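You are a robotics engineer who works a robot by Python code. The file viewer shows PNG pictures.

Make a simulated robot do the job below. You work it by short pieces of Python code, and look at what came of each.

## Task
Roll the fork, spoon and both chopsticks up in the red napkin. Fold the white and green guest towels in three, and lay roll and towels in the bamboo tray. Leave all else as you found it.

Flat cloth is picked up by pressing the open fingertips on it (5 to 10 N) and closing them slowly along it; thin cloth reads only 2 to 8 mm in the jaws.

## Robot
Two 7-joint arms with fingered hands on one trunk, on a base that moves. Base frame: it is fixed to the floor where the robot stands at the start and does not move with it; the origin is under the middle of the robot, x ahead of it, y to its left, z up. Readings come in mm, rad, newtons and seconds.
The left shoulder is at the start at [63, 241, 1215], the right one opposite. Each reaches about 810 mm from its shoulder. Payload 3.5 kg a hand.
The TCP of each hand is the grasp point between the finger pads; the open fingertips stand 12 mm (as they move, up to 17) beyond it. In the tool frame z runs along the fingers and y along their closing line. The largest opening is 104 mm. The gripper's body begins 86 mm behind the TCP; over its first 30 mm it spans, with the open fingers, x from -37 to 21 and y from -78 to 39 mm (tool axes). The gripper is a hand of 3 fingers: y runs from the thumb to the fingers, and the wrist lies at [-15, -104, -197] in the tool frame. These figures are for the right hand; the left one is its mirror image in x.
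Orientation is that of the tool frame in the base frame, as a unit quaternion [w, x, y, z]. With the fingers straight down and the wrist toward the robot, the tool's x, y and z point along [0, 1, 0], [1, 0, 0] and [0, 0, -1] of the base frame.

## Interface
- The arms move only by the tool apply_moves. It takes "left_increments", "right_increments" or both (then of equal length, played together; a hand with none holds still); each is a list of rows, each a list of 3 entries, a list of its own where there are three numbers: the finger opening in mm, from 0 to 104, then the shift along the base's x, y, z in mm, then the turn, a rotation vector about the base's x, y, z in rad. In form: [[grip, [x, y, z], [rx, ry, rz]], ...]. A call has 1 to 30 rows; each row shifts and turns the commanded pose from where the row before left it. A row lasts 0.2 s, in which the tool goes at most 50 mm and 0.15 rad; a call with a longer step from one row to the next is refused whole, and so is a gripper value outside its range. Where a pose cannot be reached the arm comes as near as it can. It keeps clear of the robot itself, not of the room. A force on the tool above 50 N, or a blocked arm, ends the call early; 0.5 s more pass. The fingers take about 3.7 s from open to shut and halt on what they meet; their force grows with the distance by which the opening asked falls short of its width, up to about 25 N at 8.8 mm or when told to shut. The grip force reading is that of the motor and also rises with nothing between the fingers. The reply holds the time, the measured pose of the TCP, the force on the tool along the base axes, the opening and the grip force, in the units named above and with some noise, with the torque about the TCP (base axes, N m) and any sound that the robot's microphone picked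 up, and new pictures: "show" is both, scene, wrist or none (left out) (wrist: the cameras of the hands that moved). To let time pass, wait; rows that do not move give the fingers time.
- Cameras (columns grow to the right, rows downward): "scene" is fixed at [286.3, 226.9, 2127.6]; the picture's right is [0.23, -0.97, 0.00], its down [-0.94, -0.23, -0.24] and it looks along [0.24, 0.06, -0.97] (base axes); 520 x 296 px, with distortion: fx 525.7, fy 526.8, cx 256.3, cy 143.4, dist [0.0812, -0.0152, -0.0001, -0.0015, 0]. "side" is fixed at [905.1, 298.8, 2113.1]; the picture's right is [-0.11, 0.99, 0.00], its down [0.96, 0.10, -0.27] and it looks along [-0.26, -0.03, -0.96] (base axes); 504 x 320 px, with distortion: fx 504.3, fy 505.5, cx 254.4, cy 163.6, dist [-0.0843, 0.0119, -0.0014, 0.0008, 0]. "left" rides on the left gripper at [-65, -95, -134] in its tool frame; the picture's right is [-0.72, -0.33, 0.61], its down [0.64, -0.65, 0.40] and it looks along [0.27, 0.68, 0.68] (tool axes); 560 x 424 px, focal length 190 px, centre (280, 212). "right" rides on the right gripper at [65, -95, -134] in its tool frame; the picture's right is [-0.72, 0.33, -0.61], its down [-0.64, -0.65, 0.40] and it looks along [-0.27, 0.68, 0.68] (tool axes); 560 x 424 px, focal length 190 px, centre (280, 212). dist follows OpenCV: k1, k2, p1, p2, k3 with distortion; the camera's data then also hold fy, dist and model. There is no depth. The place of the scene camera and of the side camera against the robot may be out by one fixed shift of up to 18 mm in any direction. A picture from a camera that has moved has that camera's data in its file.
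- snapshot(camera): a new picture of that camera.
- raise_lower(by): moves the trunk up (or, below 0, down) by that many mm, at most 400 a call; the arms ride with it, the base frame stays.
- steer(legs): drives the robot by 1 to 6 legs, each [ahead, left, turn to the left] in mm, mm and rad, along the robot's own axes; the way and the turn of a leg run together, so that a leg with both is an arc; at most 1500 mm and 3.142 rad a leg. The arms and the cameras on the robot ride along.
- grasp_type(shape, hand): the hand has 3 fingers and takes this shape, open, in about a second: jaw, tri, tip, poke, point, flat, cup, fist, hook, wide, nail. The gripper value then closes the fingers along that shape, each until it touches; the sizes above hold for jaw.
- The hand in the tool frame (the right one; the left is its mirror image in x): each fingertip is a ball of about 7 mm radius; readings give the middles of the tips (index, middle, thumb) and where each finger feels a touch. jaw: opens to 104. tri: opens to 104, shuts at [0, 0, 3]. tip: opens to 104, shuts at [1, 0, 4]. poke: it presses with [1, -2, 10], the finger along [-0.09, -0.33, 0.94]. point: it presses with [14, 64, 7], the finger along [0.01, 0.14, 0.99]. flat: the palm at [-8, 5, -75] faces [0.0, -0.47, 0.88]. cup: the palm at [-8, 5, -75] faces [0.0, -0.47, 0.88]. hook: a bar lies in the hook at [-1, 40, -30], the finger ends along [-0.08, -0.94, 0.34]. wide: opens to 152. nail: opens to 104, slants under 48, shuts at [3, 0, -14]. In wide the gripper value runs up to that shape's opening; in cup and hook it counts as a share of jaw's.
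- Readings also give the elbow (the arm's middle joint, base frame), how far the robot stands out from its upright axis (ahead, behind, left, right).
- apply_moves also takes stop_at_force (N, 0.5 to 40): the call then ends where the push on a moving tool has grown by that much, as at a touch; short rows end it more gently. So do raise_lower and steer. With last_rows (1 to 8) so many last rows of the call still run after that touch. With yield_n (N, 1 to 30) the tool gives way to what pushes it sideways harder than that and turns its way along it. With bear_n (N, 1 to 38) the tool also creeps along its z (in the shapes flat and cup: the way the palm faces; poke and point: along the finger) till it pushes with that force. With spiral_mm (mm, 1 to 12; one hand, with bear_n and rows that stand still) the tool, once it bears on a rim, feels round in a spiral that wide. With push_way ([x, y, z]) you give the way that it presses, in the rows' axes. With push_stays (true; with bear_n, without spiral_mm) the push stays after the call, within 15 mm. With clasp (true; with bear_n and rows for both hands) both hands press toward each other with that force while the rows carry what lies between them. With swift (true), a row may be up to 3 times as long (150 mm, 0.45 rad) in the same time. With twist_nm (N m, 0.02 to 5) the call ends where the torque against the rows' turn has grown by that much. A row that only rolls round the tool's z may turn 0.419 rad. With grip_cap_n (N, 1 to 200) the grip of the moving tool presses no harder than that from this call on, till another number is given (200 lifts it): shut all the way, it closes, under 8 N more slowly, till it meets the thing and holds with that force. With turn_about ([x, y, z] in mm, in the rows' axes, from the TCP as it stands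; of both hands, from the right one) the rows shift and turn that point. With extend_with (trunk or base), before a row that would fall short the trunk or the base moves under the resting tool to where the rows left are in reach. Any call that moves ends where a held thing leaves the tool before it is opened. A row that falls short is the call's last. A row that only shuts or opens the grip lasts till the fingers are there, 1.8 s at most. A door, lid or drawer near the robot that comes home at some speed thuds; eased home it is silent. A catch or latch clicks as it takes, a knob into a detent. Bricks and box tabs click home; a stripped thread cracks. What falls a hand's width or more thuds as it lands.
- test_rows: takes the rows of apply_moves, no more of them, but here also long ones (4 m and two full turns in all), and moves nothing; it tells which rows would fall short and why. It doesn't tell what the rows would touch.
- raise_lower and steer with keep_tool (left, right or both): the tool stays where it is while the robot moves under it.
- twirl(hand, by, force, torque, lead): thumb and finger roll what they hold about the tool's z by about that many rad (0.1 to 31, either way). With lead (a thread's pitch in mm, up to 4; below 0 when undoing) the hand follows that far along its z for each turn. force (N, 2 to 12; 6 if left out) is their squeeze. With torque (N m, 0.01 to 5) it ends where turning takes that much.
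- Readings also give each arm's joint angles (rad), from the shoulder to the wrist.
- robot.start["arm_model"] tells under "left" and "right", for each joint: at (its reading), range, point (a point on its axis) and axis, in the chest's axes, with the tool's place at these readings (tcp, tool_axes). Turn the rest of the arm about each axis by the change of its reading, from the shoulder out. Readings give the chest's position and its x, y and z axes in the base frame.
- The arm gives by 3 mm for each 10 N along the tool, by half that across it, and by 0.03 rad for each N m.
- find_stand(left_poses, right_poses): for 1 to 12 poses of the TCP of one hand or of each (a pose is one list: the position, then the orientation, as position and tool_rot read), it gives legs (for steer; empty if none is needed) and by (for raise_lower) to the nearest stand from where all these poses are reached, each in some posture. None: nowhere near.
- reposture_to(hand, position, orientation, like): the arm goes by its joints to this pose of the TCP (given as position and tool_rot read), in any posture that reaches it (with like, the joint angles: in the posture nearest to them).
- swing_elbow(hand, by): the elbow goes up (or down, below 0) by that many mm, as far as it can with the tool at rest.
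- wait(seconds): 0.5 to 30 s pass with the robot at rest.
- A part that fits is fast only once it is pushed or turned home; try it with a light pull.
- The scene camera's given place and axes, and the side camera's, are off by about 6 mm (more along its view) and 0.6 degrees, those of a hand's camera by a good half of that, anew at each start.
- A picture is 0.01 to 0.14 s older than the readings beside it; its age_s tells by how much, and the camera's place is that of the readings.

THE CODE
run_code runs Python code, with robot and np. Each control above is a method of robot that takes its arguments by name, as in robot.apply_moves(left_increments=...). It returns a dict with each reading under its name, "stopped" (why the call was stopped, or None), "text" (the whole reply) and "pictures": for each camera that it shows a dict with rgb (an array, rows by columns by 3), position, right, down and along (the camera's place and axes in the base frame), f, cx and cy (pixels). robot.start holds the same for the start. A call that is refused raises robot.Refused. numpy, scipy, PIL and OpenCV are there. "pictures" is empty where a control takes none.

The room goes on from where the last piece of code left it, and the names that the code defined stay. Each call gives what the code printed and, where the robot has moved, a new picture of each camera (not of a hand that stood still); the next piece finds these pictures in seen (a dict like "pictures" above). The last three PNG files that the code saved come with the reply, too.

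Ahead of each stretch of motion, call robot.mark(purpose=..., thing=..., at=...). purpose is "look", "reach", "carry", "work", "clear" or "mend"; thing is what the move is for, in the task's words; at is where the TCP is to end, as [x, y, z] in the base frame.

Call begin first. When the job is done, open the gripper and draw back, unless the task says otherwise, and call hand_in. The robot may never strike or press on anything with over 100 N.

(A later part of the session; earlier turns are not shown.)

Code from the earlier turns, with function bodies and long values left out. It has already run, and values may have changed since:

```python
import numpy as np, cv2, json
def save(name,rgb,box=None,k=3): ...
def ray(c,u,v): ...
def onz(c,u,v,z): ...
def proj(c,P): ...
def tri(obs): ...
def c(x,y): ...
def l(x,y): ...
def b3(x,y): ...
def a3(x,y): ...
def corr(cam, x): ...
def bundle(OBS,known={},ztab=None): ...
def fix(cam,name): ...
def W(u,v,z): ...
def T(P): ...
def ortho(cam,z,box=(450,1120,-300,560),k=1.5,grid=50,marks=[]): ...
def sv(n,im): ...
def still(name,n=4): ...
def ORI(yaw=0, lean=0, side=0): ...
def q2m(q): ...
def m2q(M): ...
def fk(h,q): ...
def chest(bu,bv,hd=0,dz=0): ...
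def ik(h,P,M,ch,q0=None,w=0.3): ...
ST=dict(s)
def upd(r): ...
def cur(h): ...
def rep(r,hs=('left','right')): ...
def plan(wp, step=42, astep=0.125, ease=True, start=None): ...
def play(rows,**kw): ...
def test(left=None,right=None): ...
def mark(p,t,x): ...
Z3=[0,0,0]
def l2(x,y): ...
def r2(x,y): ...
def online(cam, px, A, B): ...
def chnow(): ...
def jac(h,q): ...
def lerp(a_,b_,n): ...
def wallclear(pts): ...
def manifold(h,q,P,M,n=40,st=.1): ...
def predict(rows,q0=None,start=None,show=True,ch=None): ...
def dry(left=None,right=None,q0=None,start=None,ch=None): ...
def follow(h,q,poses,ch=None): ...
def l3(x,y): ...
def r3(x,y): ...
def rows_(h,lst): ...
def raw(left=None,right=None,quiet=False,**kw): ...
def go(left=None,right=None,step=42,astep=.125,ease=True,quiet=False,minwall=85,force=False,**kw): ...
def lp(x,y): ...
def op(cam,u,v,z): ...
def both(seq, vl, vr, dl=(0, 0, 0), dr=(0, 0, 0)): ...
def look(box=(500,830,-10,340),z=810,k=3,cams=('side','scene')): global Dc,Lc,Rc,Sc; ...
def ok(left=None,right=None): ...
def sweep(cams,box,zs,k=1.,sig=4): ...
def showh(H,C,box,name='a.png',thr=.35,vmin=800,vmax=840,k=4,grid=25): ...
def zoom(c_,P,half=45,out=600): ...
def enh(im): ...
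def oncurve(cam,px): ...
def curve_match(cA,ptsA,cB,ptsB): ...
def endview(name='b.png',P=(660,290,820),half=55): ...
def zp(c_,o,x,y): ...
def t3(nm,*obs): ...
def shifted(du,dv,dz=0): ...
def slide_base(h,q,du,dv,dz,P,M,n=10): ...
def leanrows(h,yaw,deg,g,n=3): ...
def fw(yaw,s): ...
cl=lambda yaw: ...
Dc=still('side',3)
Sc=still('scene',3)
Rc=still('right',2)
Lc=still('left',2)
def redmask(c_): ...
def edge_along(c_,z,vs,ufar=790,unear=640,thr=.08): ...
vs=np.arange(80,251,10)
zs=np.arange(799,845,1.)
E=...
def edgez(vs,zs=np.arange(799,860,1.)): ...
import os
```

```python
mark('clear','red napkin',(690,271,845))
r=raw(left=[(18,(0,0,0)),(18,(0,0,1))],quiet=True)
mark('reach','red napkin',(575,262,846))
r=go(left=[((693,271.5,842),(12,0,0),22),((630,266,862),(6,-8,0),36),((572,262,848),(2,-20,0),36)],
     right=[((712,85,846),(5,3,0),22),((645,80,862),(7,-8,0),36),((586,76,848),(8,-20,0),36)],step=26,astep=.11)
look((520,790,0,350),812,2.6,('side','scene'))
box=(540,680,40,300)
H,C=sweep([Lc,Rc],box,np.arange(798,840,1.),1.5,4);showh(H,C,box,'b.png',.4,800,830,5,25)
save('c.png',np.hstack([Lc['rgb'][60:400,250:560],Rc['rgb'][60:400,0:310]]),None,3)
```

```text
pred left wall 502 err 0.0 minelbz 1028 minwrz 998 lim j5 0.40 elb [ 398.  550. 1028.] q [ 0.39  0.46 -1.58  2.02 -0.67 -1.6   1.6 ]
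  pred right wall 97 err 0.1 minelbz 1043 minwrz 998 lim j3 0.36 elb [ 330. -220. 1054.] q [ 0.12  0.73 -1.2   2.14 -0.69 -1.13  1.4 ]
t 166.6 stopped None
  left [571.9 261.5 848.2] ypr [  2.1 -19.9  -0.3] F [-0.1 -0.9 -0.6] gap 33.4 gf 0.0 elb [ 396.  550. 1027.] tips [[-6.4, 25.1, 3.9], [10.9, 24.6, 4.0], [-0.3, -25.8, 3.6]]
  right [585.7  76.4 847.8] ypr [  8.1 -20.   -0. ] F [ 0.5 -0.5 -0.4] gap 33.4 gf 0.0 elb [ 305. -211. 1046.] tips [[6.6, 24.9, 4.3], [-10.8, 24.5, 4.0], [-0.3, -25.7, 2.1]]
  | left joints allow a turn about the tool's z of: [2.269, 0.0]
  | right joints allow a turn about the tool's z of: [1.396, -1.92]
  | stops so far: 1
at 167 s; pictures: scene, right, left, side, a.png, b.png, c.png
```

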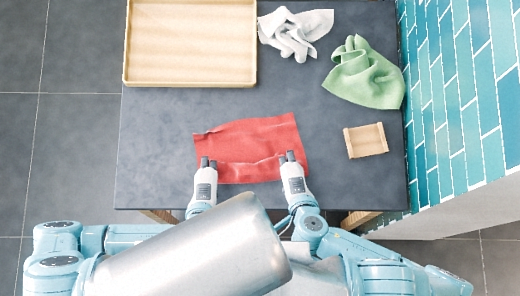

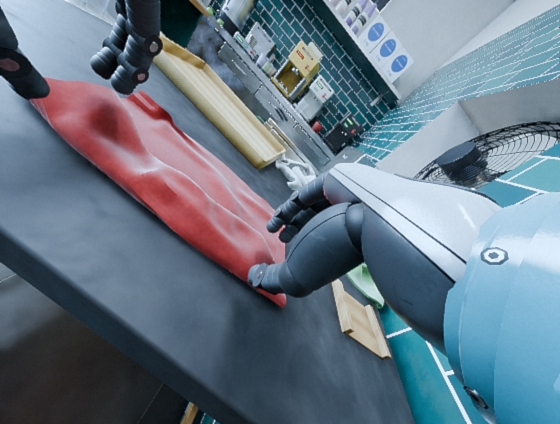

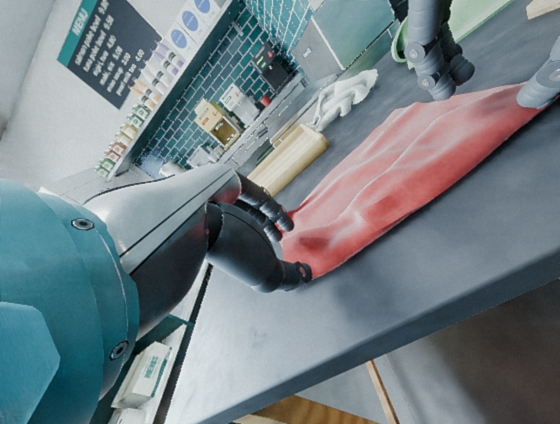

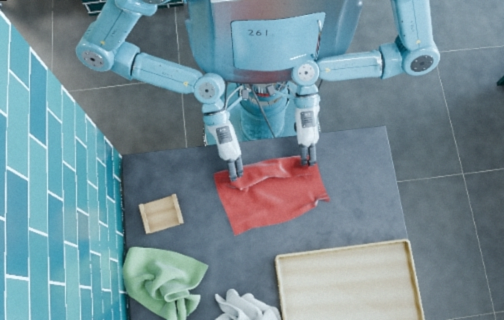

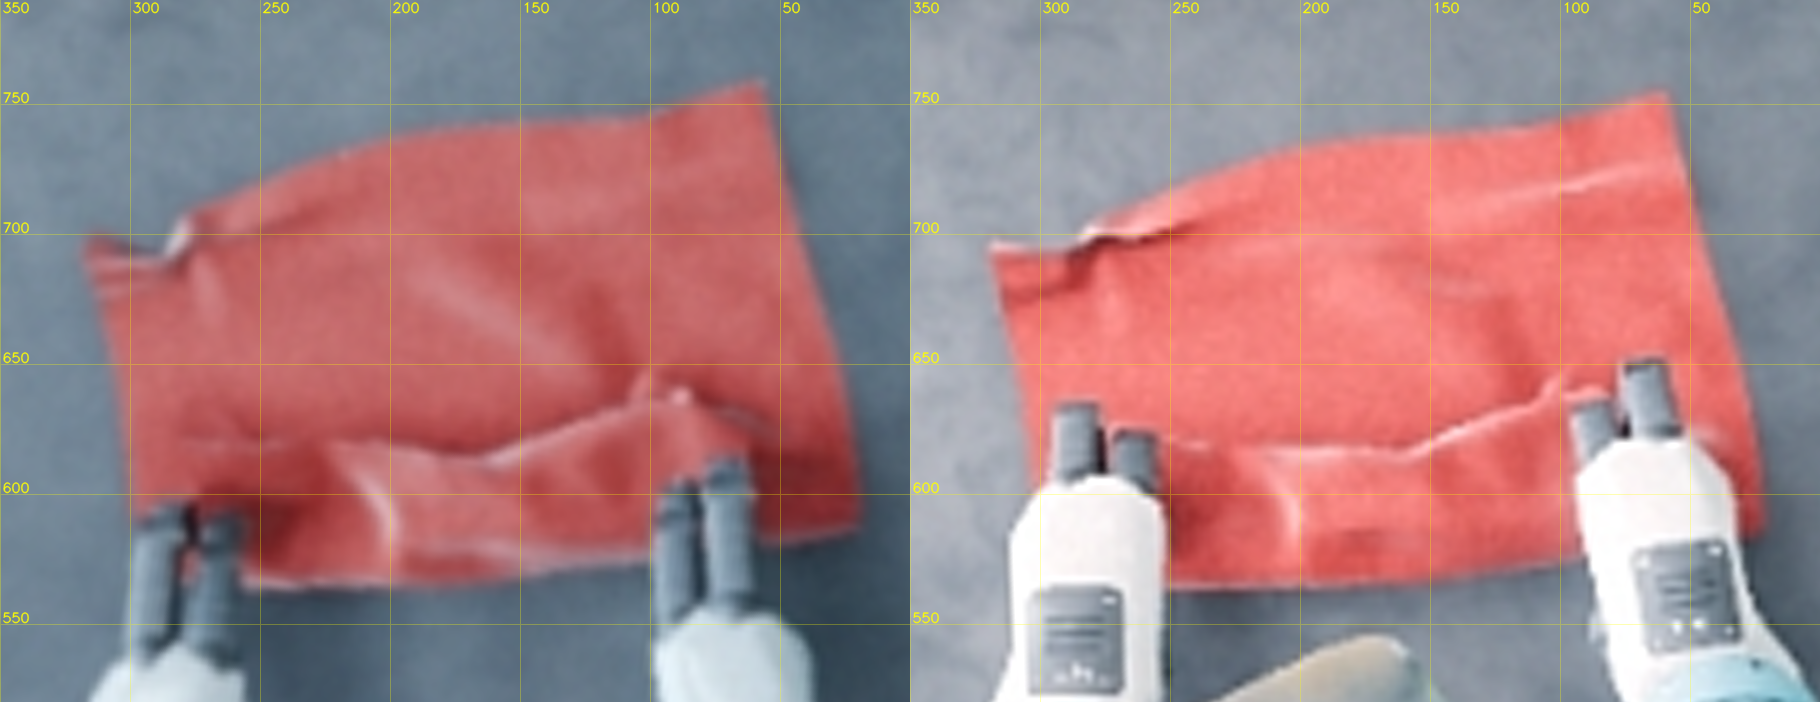

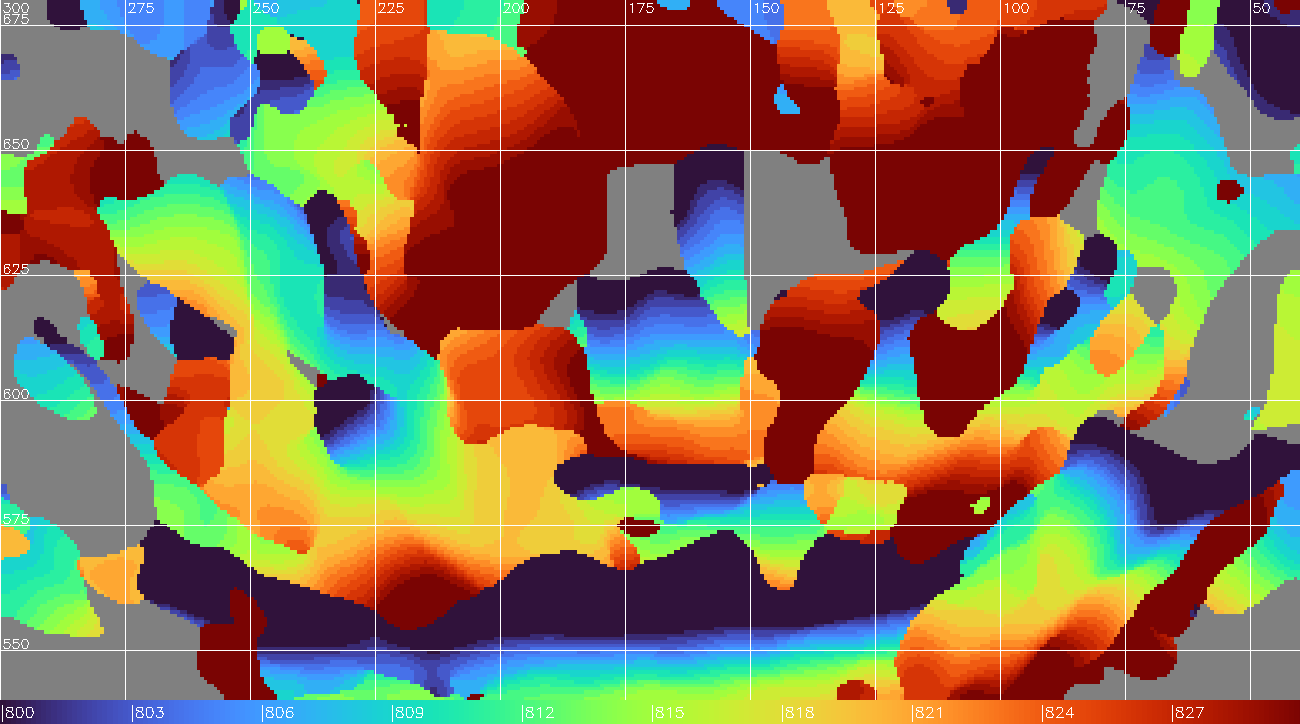

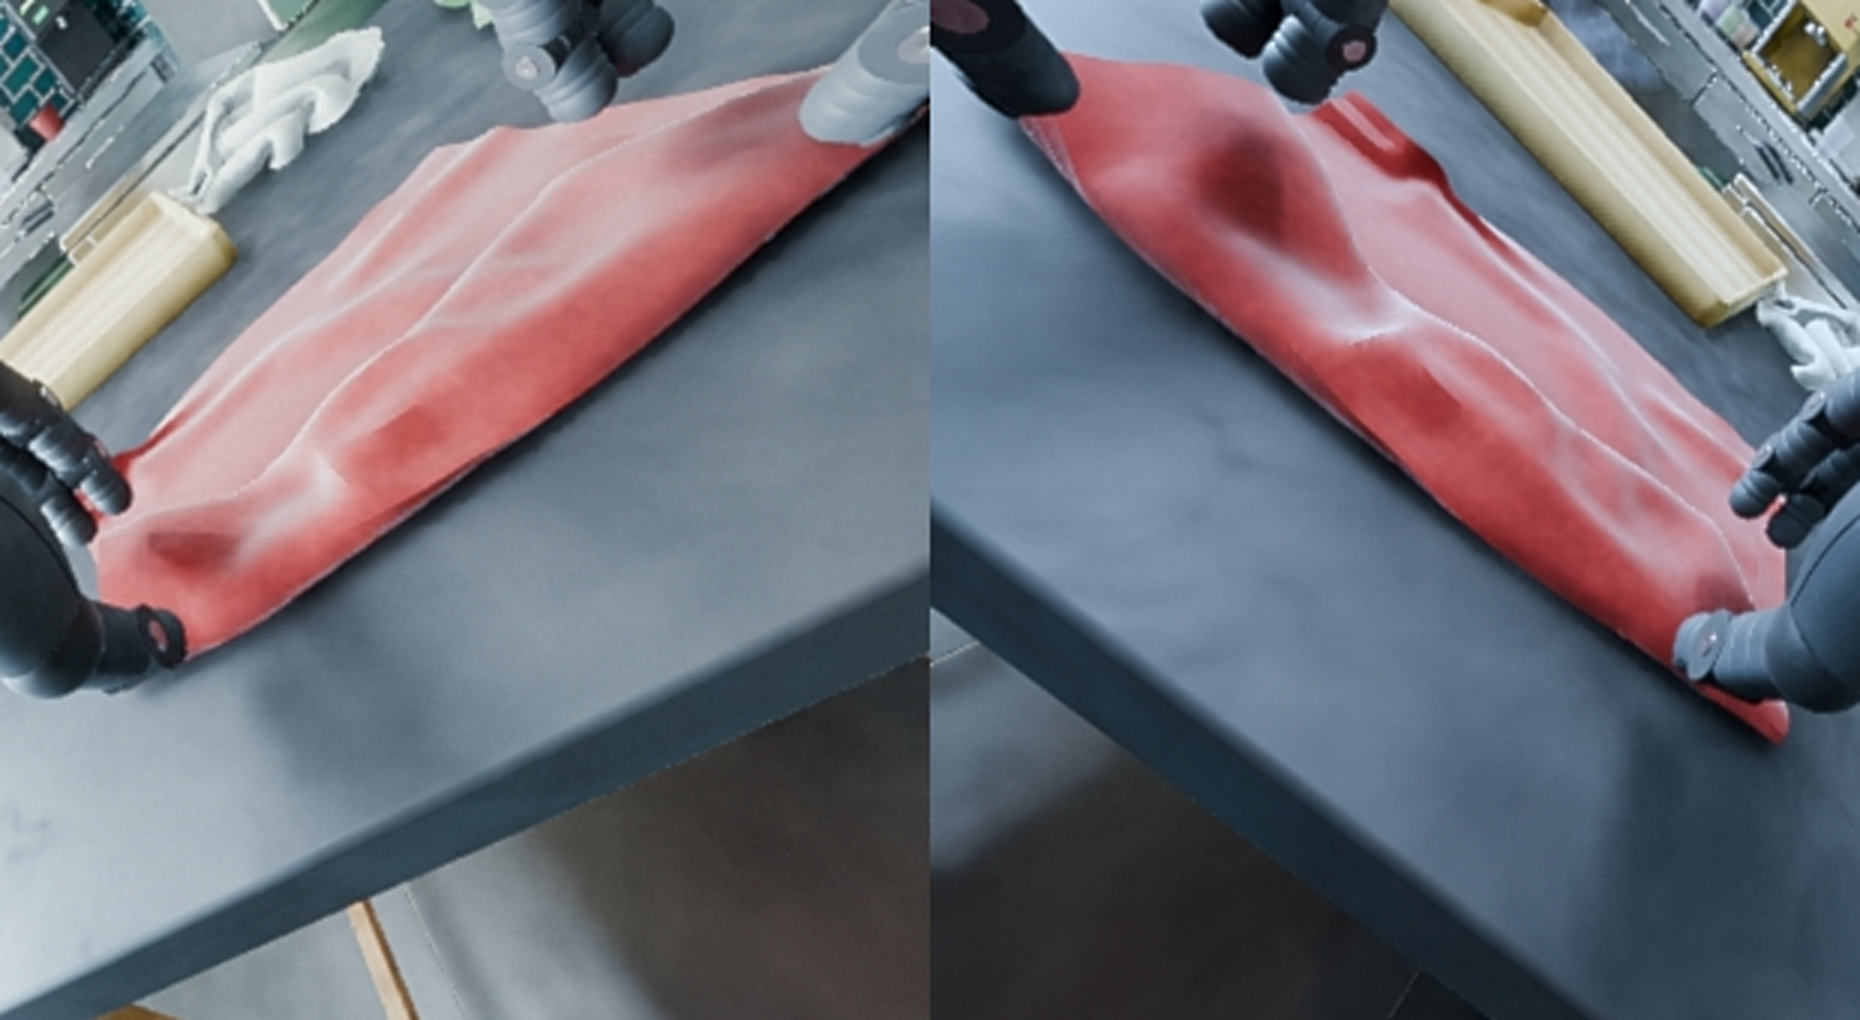

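```python
preL=[((571,262,832),(1,-13,0),20),((573.5,262,815.8),(1,-10,0),20)]
preR=[((587,68,832),(8,-13,0),20),((590,67,815.8),(8,-10,0),20)]
flipL=[((577,262,815),(1,-10,0),0),((585,263,845),(3,0,0),0),((615,268,866),(6,20,0),0),((650,274,852),(8,38,0),0),((668,277,826),(9,45,0),0)]
flipR=[((593,67,815),(8,-10,0),0),((603,68,846),(8,0,0),0),((636,73,868),(9,20,0),0),((674,80,854),(9,38,0),0),((694,84,826),(9,45,0),0)]
o=dry(left=preL+flipL,right=preR+flipR)
P,M=cur('right');mf=manifold('right',ST['right_joint angles'],P,M,14,.1)
for i,q,pts in mf[:14:2]:
    print(i,pts[3].round(),end=' ');dry(right=preR+flipR,q0={'right':q})
```

```text
pred left wall 511 err 0.2 minelbz 1027 minwrz 992 lim j5 0.25 elb [ 500.  459. 1061.] q [ 0.68  0.13 -0.78  1.19  0.6  -1.68  0.81]
  pred right wall 126 err 0.2 minelbz 1025 minwrz 992 lim j5 0.26 elb [ 516.  -50. 1076.] q [ 0.75  0.1  -0.72  1.02  0.55 -1.66  0.38]
-14 [ 171.  -77. 1028.]   pred right wall 255 err 0.2 minelbz 997 minwrz 992 lim j1 0.12 elb [ 485.   40. 1063.] q [ 0.62 -0.27  0.02  1.02 -0.24 -1.73 -0.04]
-12 [ 183. -101. 1027.]   pred right wall 245 err 0.2 minelbz 994 minwrz 992 lim j5 0.17 elb [ 487.   25. 1060.] q [ 0.62 -0.21 -0.09  1.02 -0.12 -1.74  0.03]
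-10 [ 198. -124. 1027.]   pred right wall 229 err 0.2 minelbz 994 minwrz 992 lim j5 0.16 elb [ 491.    9. 1059.] q [ 0.63 -0.14 -0.22  1.02  0.01 -1.74  0.1 ]
-8 [ 216. -146. 1028.]   pred right wall 188 err 0.3 minelbz 999 minwrz 992 lim j5 0.18 elb [ 502.  -22. 1063.] q [ 0.67 -0.01 -0.46  1.02  0.28 -1.72  0.24]
-6 [ 236. -167. 1031.]   pred right wall 159 err 0.2 minelbz 1009 minwrz 992 lim j5 0.21 elb [ 508.  -36. 1068.] q [ 0.71  0.04 -0.58  1.02  0.41 -1.7   0.31]
-4 [ 258. -184. 1035.]   pred right wall 128 err 0.1 minelbz 1024 minwrz 992 lim j5 0.26 elb [ 516.  -50. 1075.] q [ 0.75  0.1  -0.72  1.02  0.54 -1.66  0.38]
-2 [ 282. -199. 1040.]   pred right wall 123 err 0.2 minelbz 1028 minwrz 992 lim j5 0.27 elb [ 517.  -52. 1077.] q [ 0.76  0.11 -0.74  1.02  0.57 -1.66  0.39]
at 167 s; pictures: none, as the robot has not moved
```

```python
mark('reach','red napkin',(573.5,262,816))
r=go(left=preL,right=preR,step=10,astep=.08,stop_at_force=5)
def tipsview(n='a.png'):
    global Lc,Rc
    Rc=still('right',1);Lc=still('left',1)
    pl=T(ST['left_position']);pr=T(ST['right_position'])
    sv(n,np.vstack([np.hstack([enh(zoom(Rc,pl,60,700)[0]),enh(zoom(Lc,pr,60,700)[0])]),np.hstack([enh(zoom(Lc,pl,50,700)[0]),enh(zoom(Rc,pr,50,700)[0])])]))
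tipsview()
```

```text
pred left wall 516 err 0.2 minelbz 1028 minwrz 992 lim j5 0.43 elb [ 405.  550. 1030.] q [ 0.41  0.46 -1.51  1.97 -0.45 -1.5   1.56]
  pred right wall 158 err 0.2 minelbz 1046 minwrz 992 lim j3 0.37 elb [ 327. -209. 1046.] q [ 0.08  0.68 -1.05  2.07 -0.42 -1.08  1.21]
t 168.5 stopped None
  left [573.7 261.7 815.8] ypr [ 0.7 -9.8 -0.1] F [-0.9 -0.9  1.5] gap 19.8 gf 0.1 elb [ 402.  550. 1029.] tips [[-6.1, 15.5, 4.2], [11.0, 16.1, 3.9], [0.2, -17.9, 2.8]]
  right [590.3  67.3 816.2] ypr [  7.8 -10.1   0.4] F [-0.  -0.2  0.9] gap 19.9 gf 0.0 elb [ 326. -210. 1046.] tips [[6.1, 17.2, 3.7], [-11.4, 16.8, 4.5], [0.0, -17.4, 2.4]]
  | left_touch: [-, -, [-3.3, -20.9, 11.9]]
  | left joints allow a turn about the tool's z of: [1.92, -1.222]
  | right joints allow a turn about the tool's z of: [1.396, -1.571]
  | stops so far: 1
at 169 s; pictures: scene, right, left, side, a.png
```

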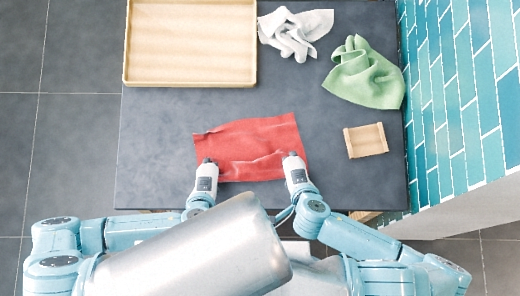

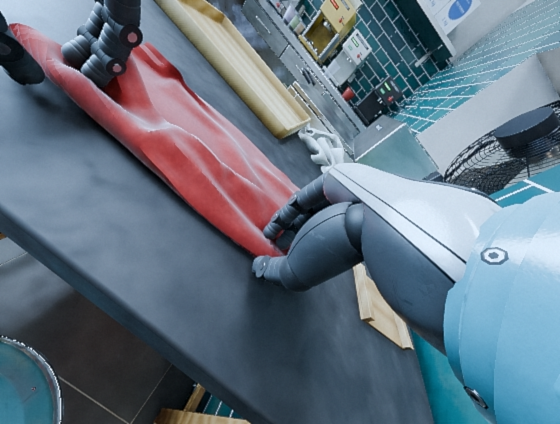

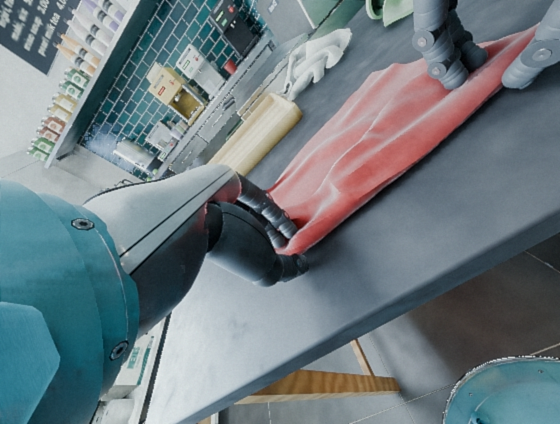

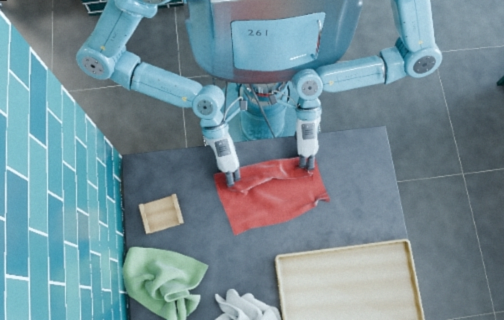

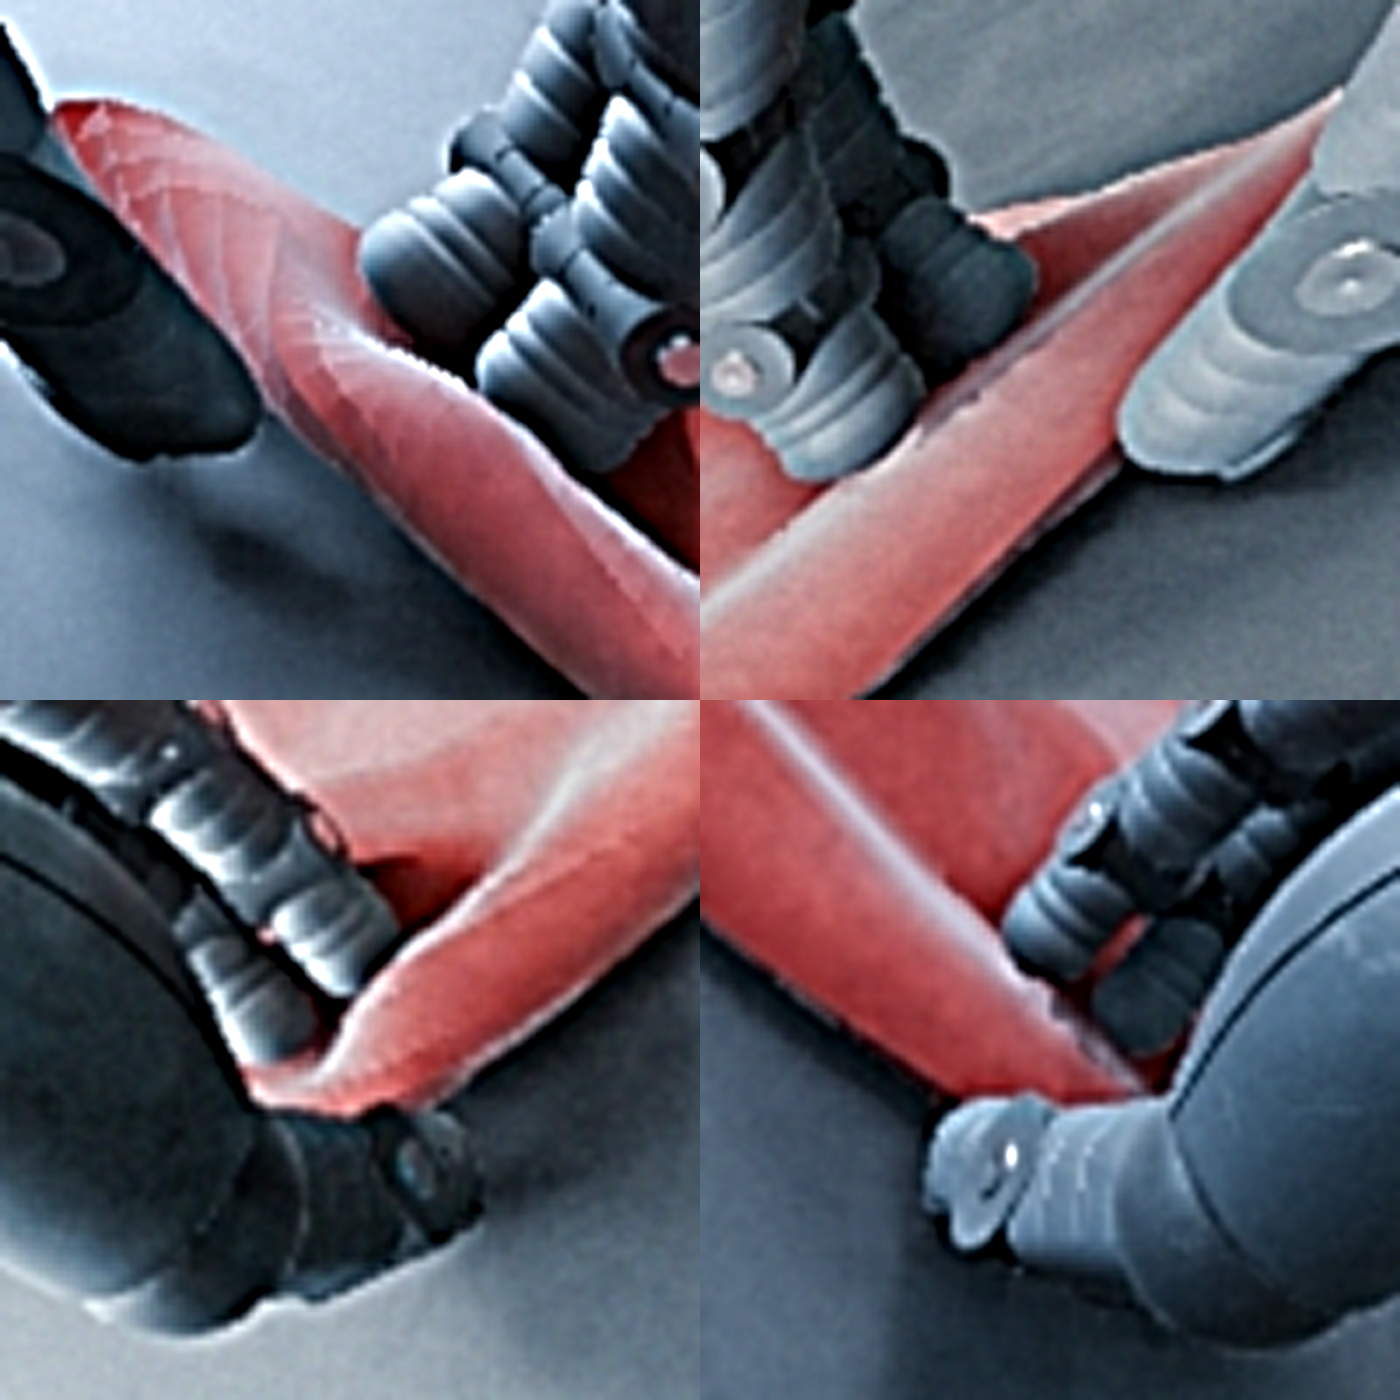

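```python
mark('work','red napkin',(580,262,814))
cl=lambda yaw:[(g,(*fw(yaw,1.6)[:2],-.35)) for g in(15,10,5,0)]+[(0,Z3),(0,Z3)]
r=raw(left=cl(1),right=cl(8),grip_cap_n=200)
tipsview()
```

```text
t 170.4 stopped None
  left [580.  263.  815.1] ypr [ 0.8 -9.9  0. ] F [-6.4  4.   3.3] gap 6.1 gf 20.2 elb [ 406.  550. 1030.] tips [[-7.4, 6.4, 2.3], [11.3, 8.2, 2.1], [0.9, -1.2, -1.3]]
  right [597.3  67.8 817.6] ypr [  7.8 -10.4   0.5] F [ 0.3 -1.5  6.3] gap 5.3 gf 24.6 elb [ 329. -207. 1045.] tips [[1.2, 7.4, 1.9], [-11.3, 8.4, 2.1], [0.0, -8.0, 2.1]]
  | left_mean force: [-1.49, 0.68, 2.32]
  | left_touch: [[-7.8, 1.9, 5.7], -, -]
  | right_mean force: [1.22, -2.4, 5.62]
  | right_touch: [[1.6, 2.9, 5.2], [-10.4, 4.2, 4.8], [-6.4, -9.6, 10.6]]
  | left joints allow a turn about the tool's z of: [1.92, -1.222]
  | right joints allow a turn about the tool's z of: [1.396, -1.571]
  | stops so far: 1
at 171 s; pictures: scene, right, left, side, a.png
```

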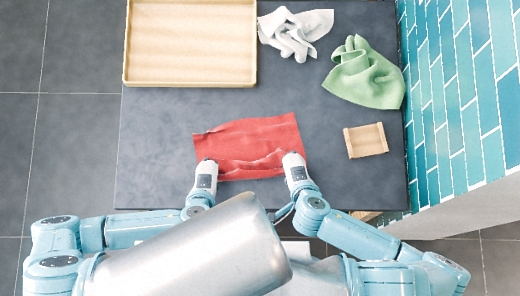

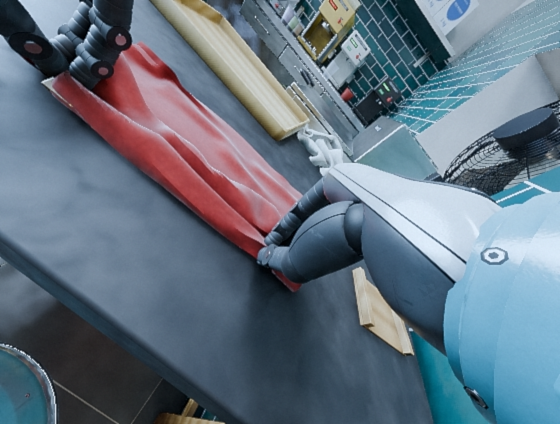

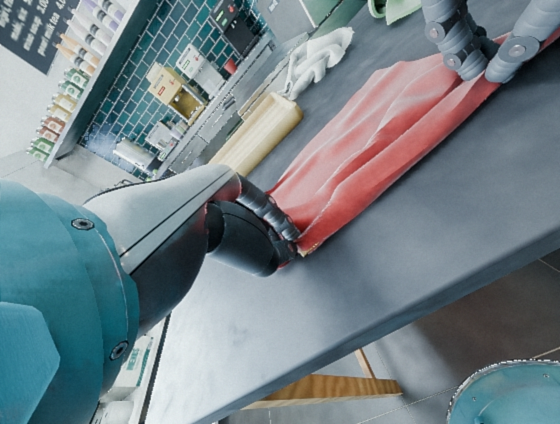

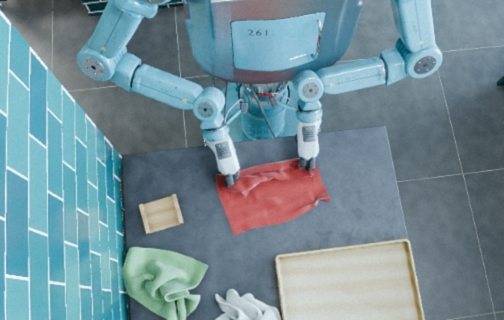

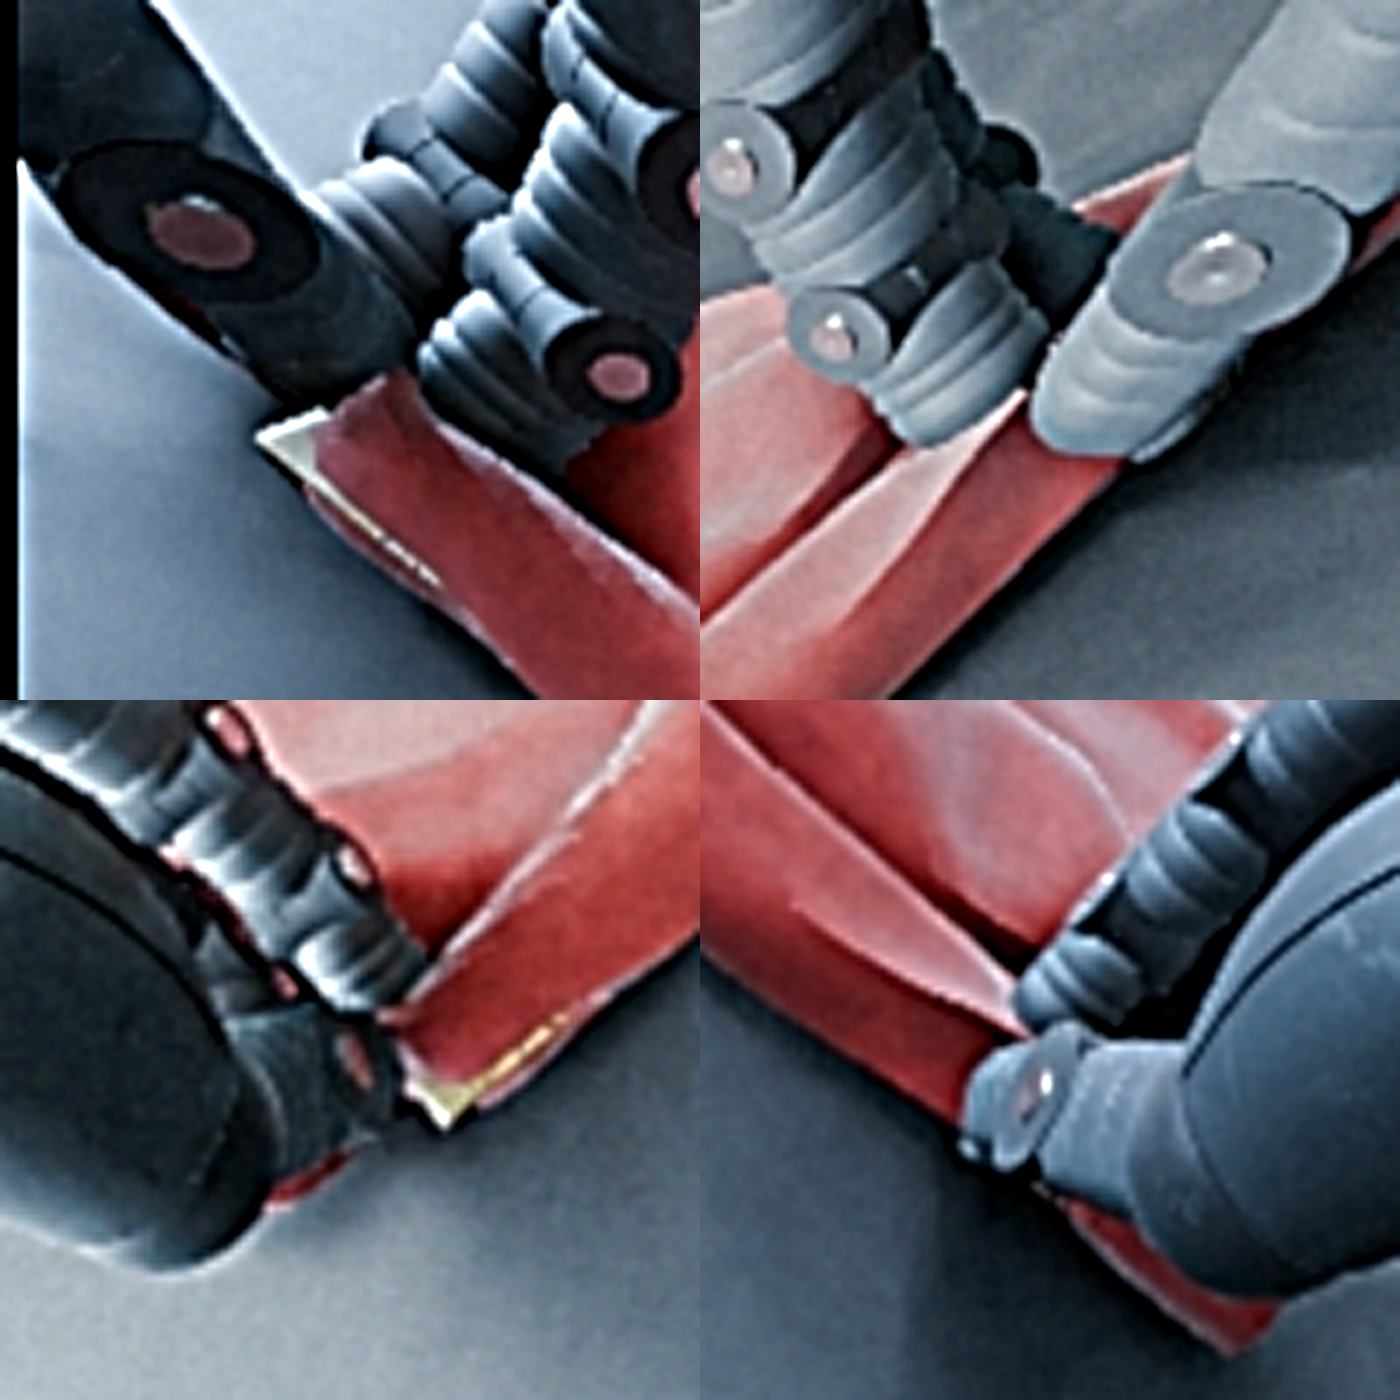

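```python
mark('mend','red napkin',(574,262,816))
r=raw(left=[(10,(-2,0,.5)),(16,(-2.5,0,.7)),(21,(-2,0,.7)),(21,Z3)])
tipsview()
```

```text
t 172.3 stopped None
  left [573.6 262.  816.9] ypr [ 0.7 -9.8 -0.1] F [-1.1 -0.3  1.1] gap 25.6 gf 0.1 elb [ 402.  550. 1029.] tips [[-5.7, 18.3, 3.9], [10.7, 18.4, 3.8], [-0.6, -25.1, 3.0]]
  | left_touch: [-, -, [-4.7, -27.6, 11.7]]
  | right_touch: [[8.6, 3.9, 8.6], [-14.1, 4.7, 10.5], [-4.4, -8.8, 9.7]]
  | left joints allow a turn about the tool's z of: [1.92, -1.222]
  | stops so far: 1
at 173 s; pictures: scene, right, left, side, a.png
```

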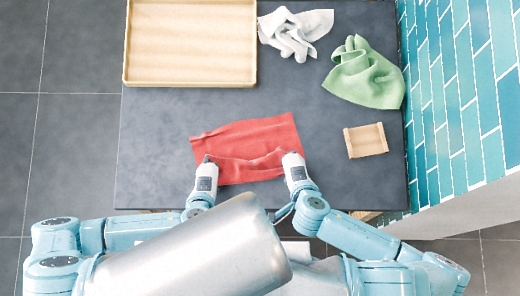

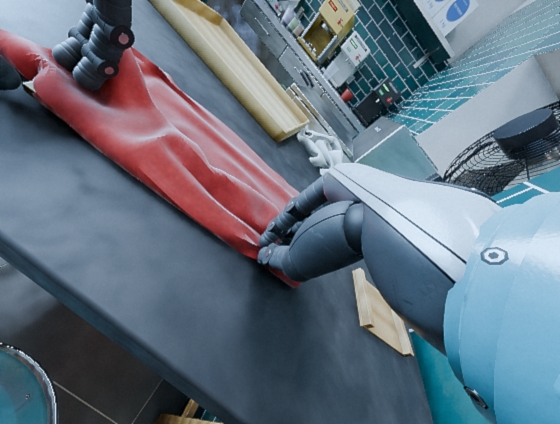

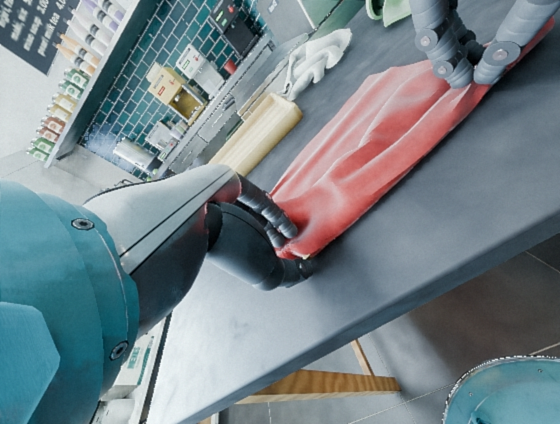

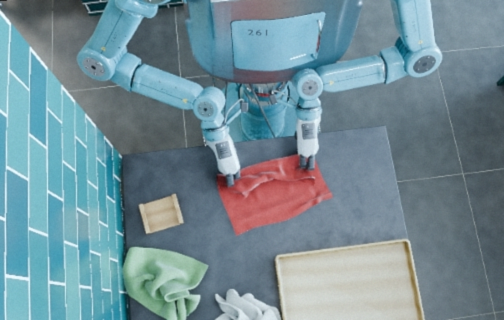

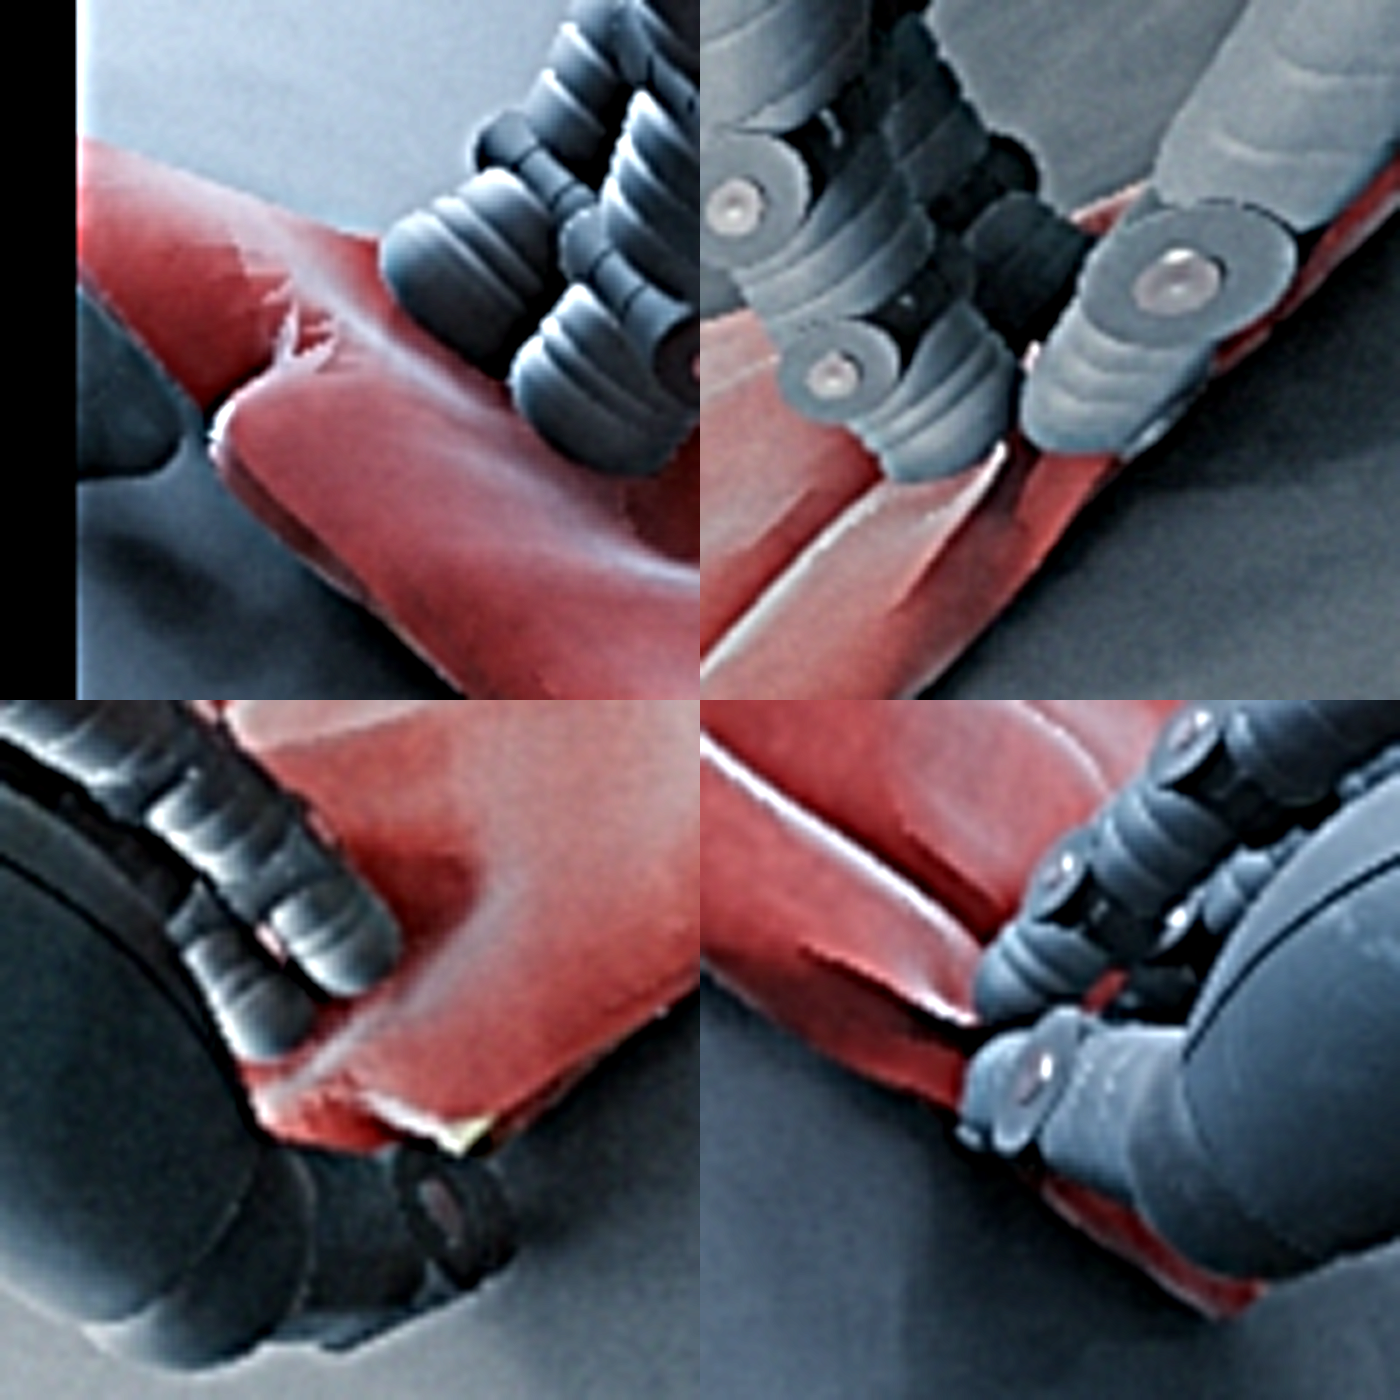

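```python
mark('mend','red napkin',(570,238,832))
r=go(left=[((572,258,830),(2,-10,-2),26),((570,238,832),(4,-10,-4),26)],right=[((597.3,67.8,819.5),None,0),((597.3,67.8,820.5),None,0)],step=12,grip_cap_n=14)
look((520,790,0,350),808,2.6,('side','scene'))
tipsview('b.png')
sv('c.png',np.vstack([ortho(c_,806,(530,640,30,310),5,25) for c_ in (Lc,Rc)]))
```

```text
pred left wall 499 err 0.1 minelbz 1023 minwrz 999 lim j5 0.47 elb [ 399.  535. 1023.] q [ 0.38  0.41 -1.47  1.99 -0.47 -1.53  1.58]
  pred right wall 155 err 0.1 minelbz 1045 minwrz 994 lim j3 0.44 elb [ 329. -209. 1046.] q [ 0.09  0.67 -1.04  2.07 -0.4  -1.07  1.2 ]
t 174.4 stopped None
  left [570.1 238.8 831.2] ypr [  4.2 -10.   -3.9] F [-0.5 -0.5  0.2] gap 24.9 gf 0.0 elb [ 401.  535. 1023.] tips [[-6.2, 20.6, 4.0], [11.2, 19.4, 3.7], [0.3, -20.7, 2.9]]
  right [597.7  68.3 819.5] ypr [  7.9 -10.4   0.4] F [0.6 0.2 5.9] gap 0.0 gf 14.6 elb [ 329. -208. 1045.] tips [[6.3, 3.4, 3.4], [-10.3, 7.8, 3.8], [-2.5, -6.9, 2.3]]
  | right_touch: [[8.2, 2.5, 10.2], [-12.9, 5.6, 11.1], [-8.4, -9.7, 9.9]]
  | left joints allow a turn about the tool's z of: [2.094, -1.047]
  | right joints allow a turn about the tool's z of: [1.396, -1.571]
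  | stops so far: 1
at 177 s; pictures: scene, left, side, a.png, b.png, c.png
```

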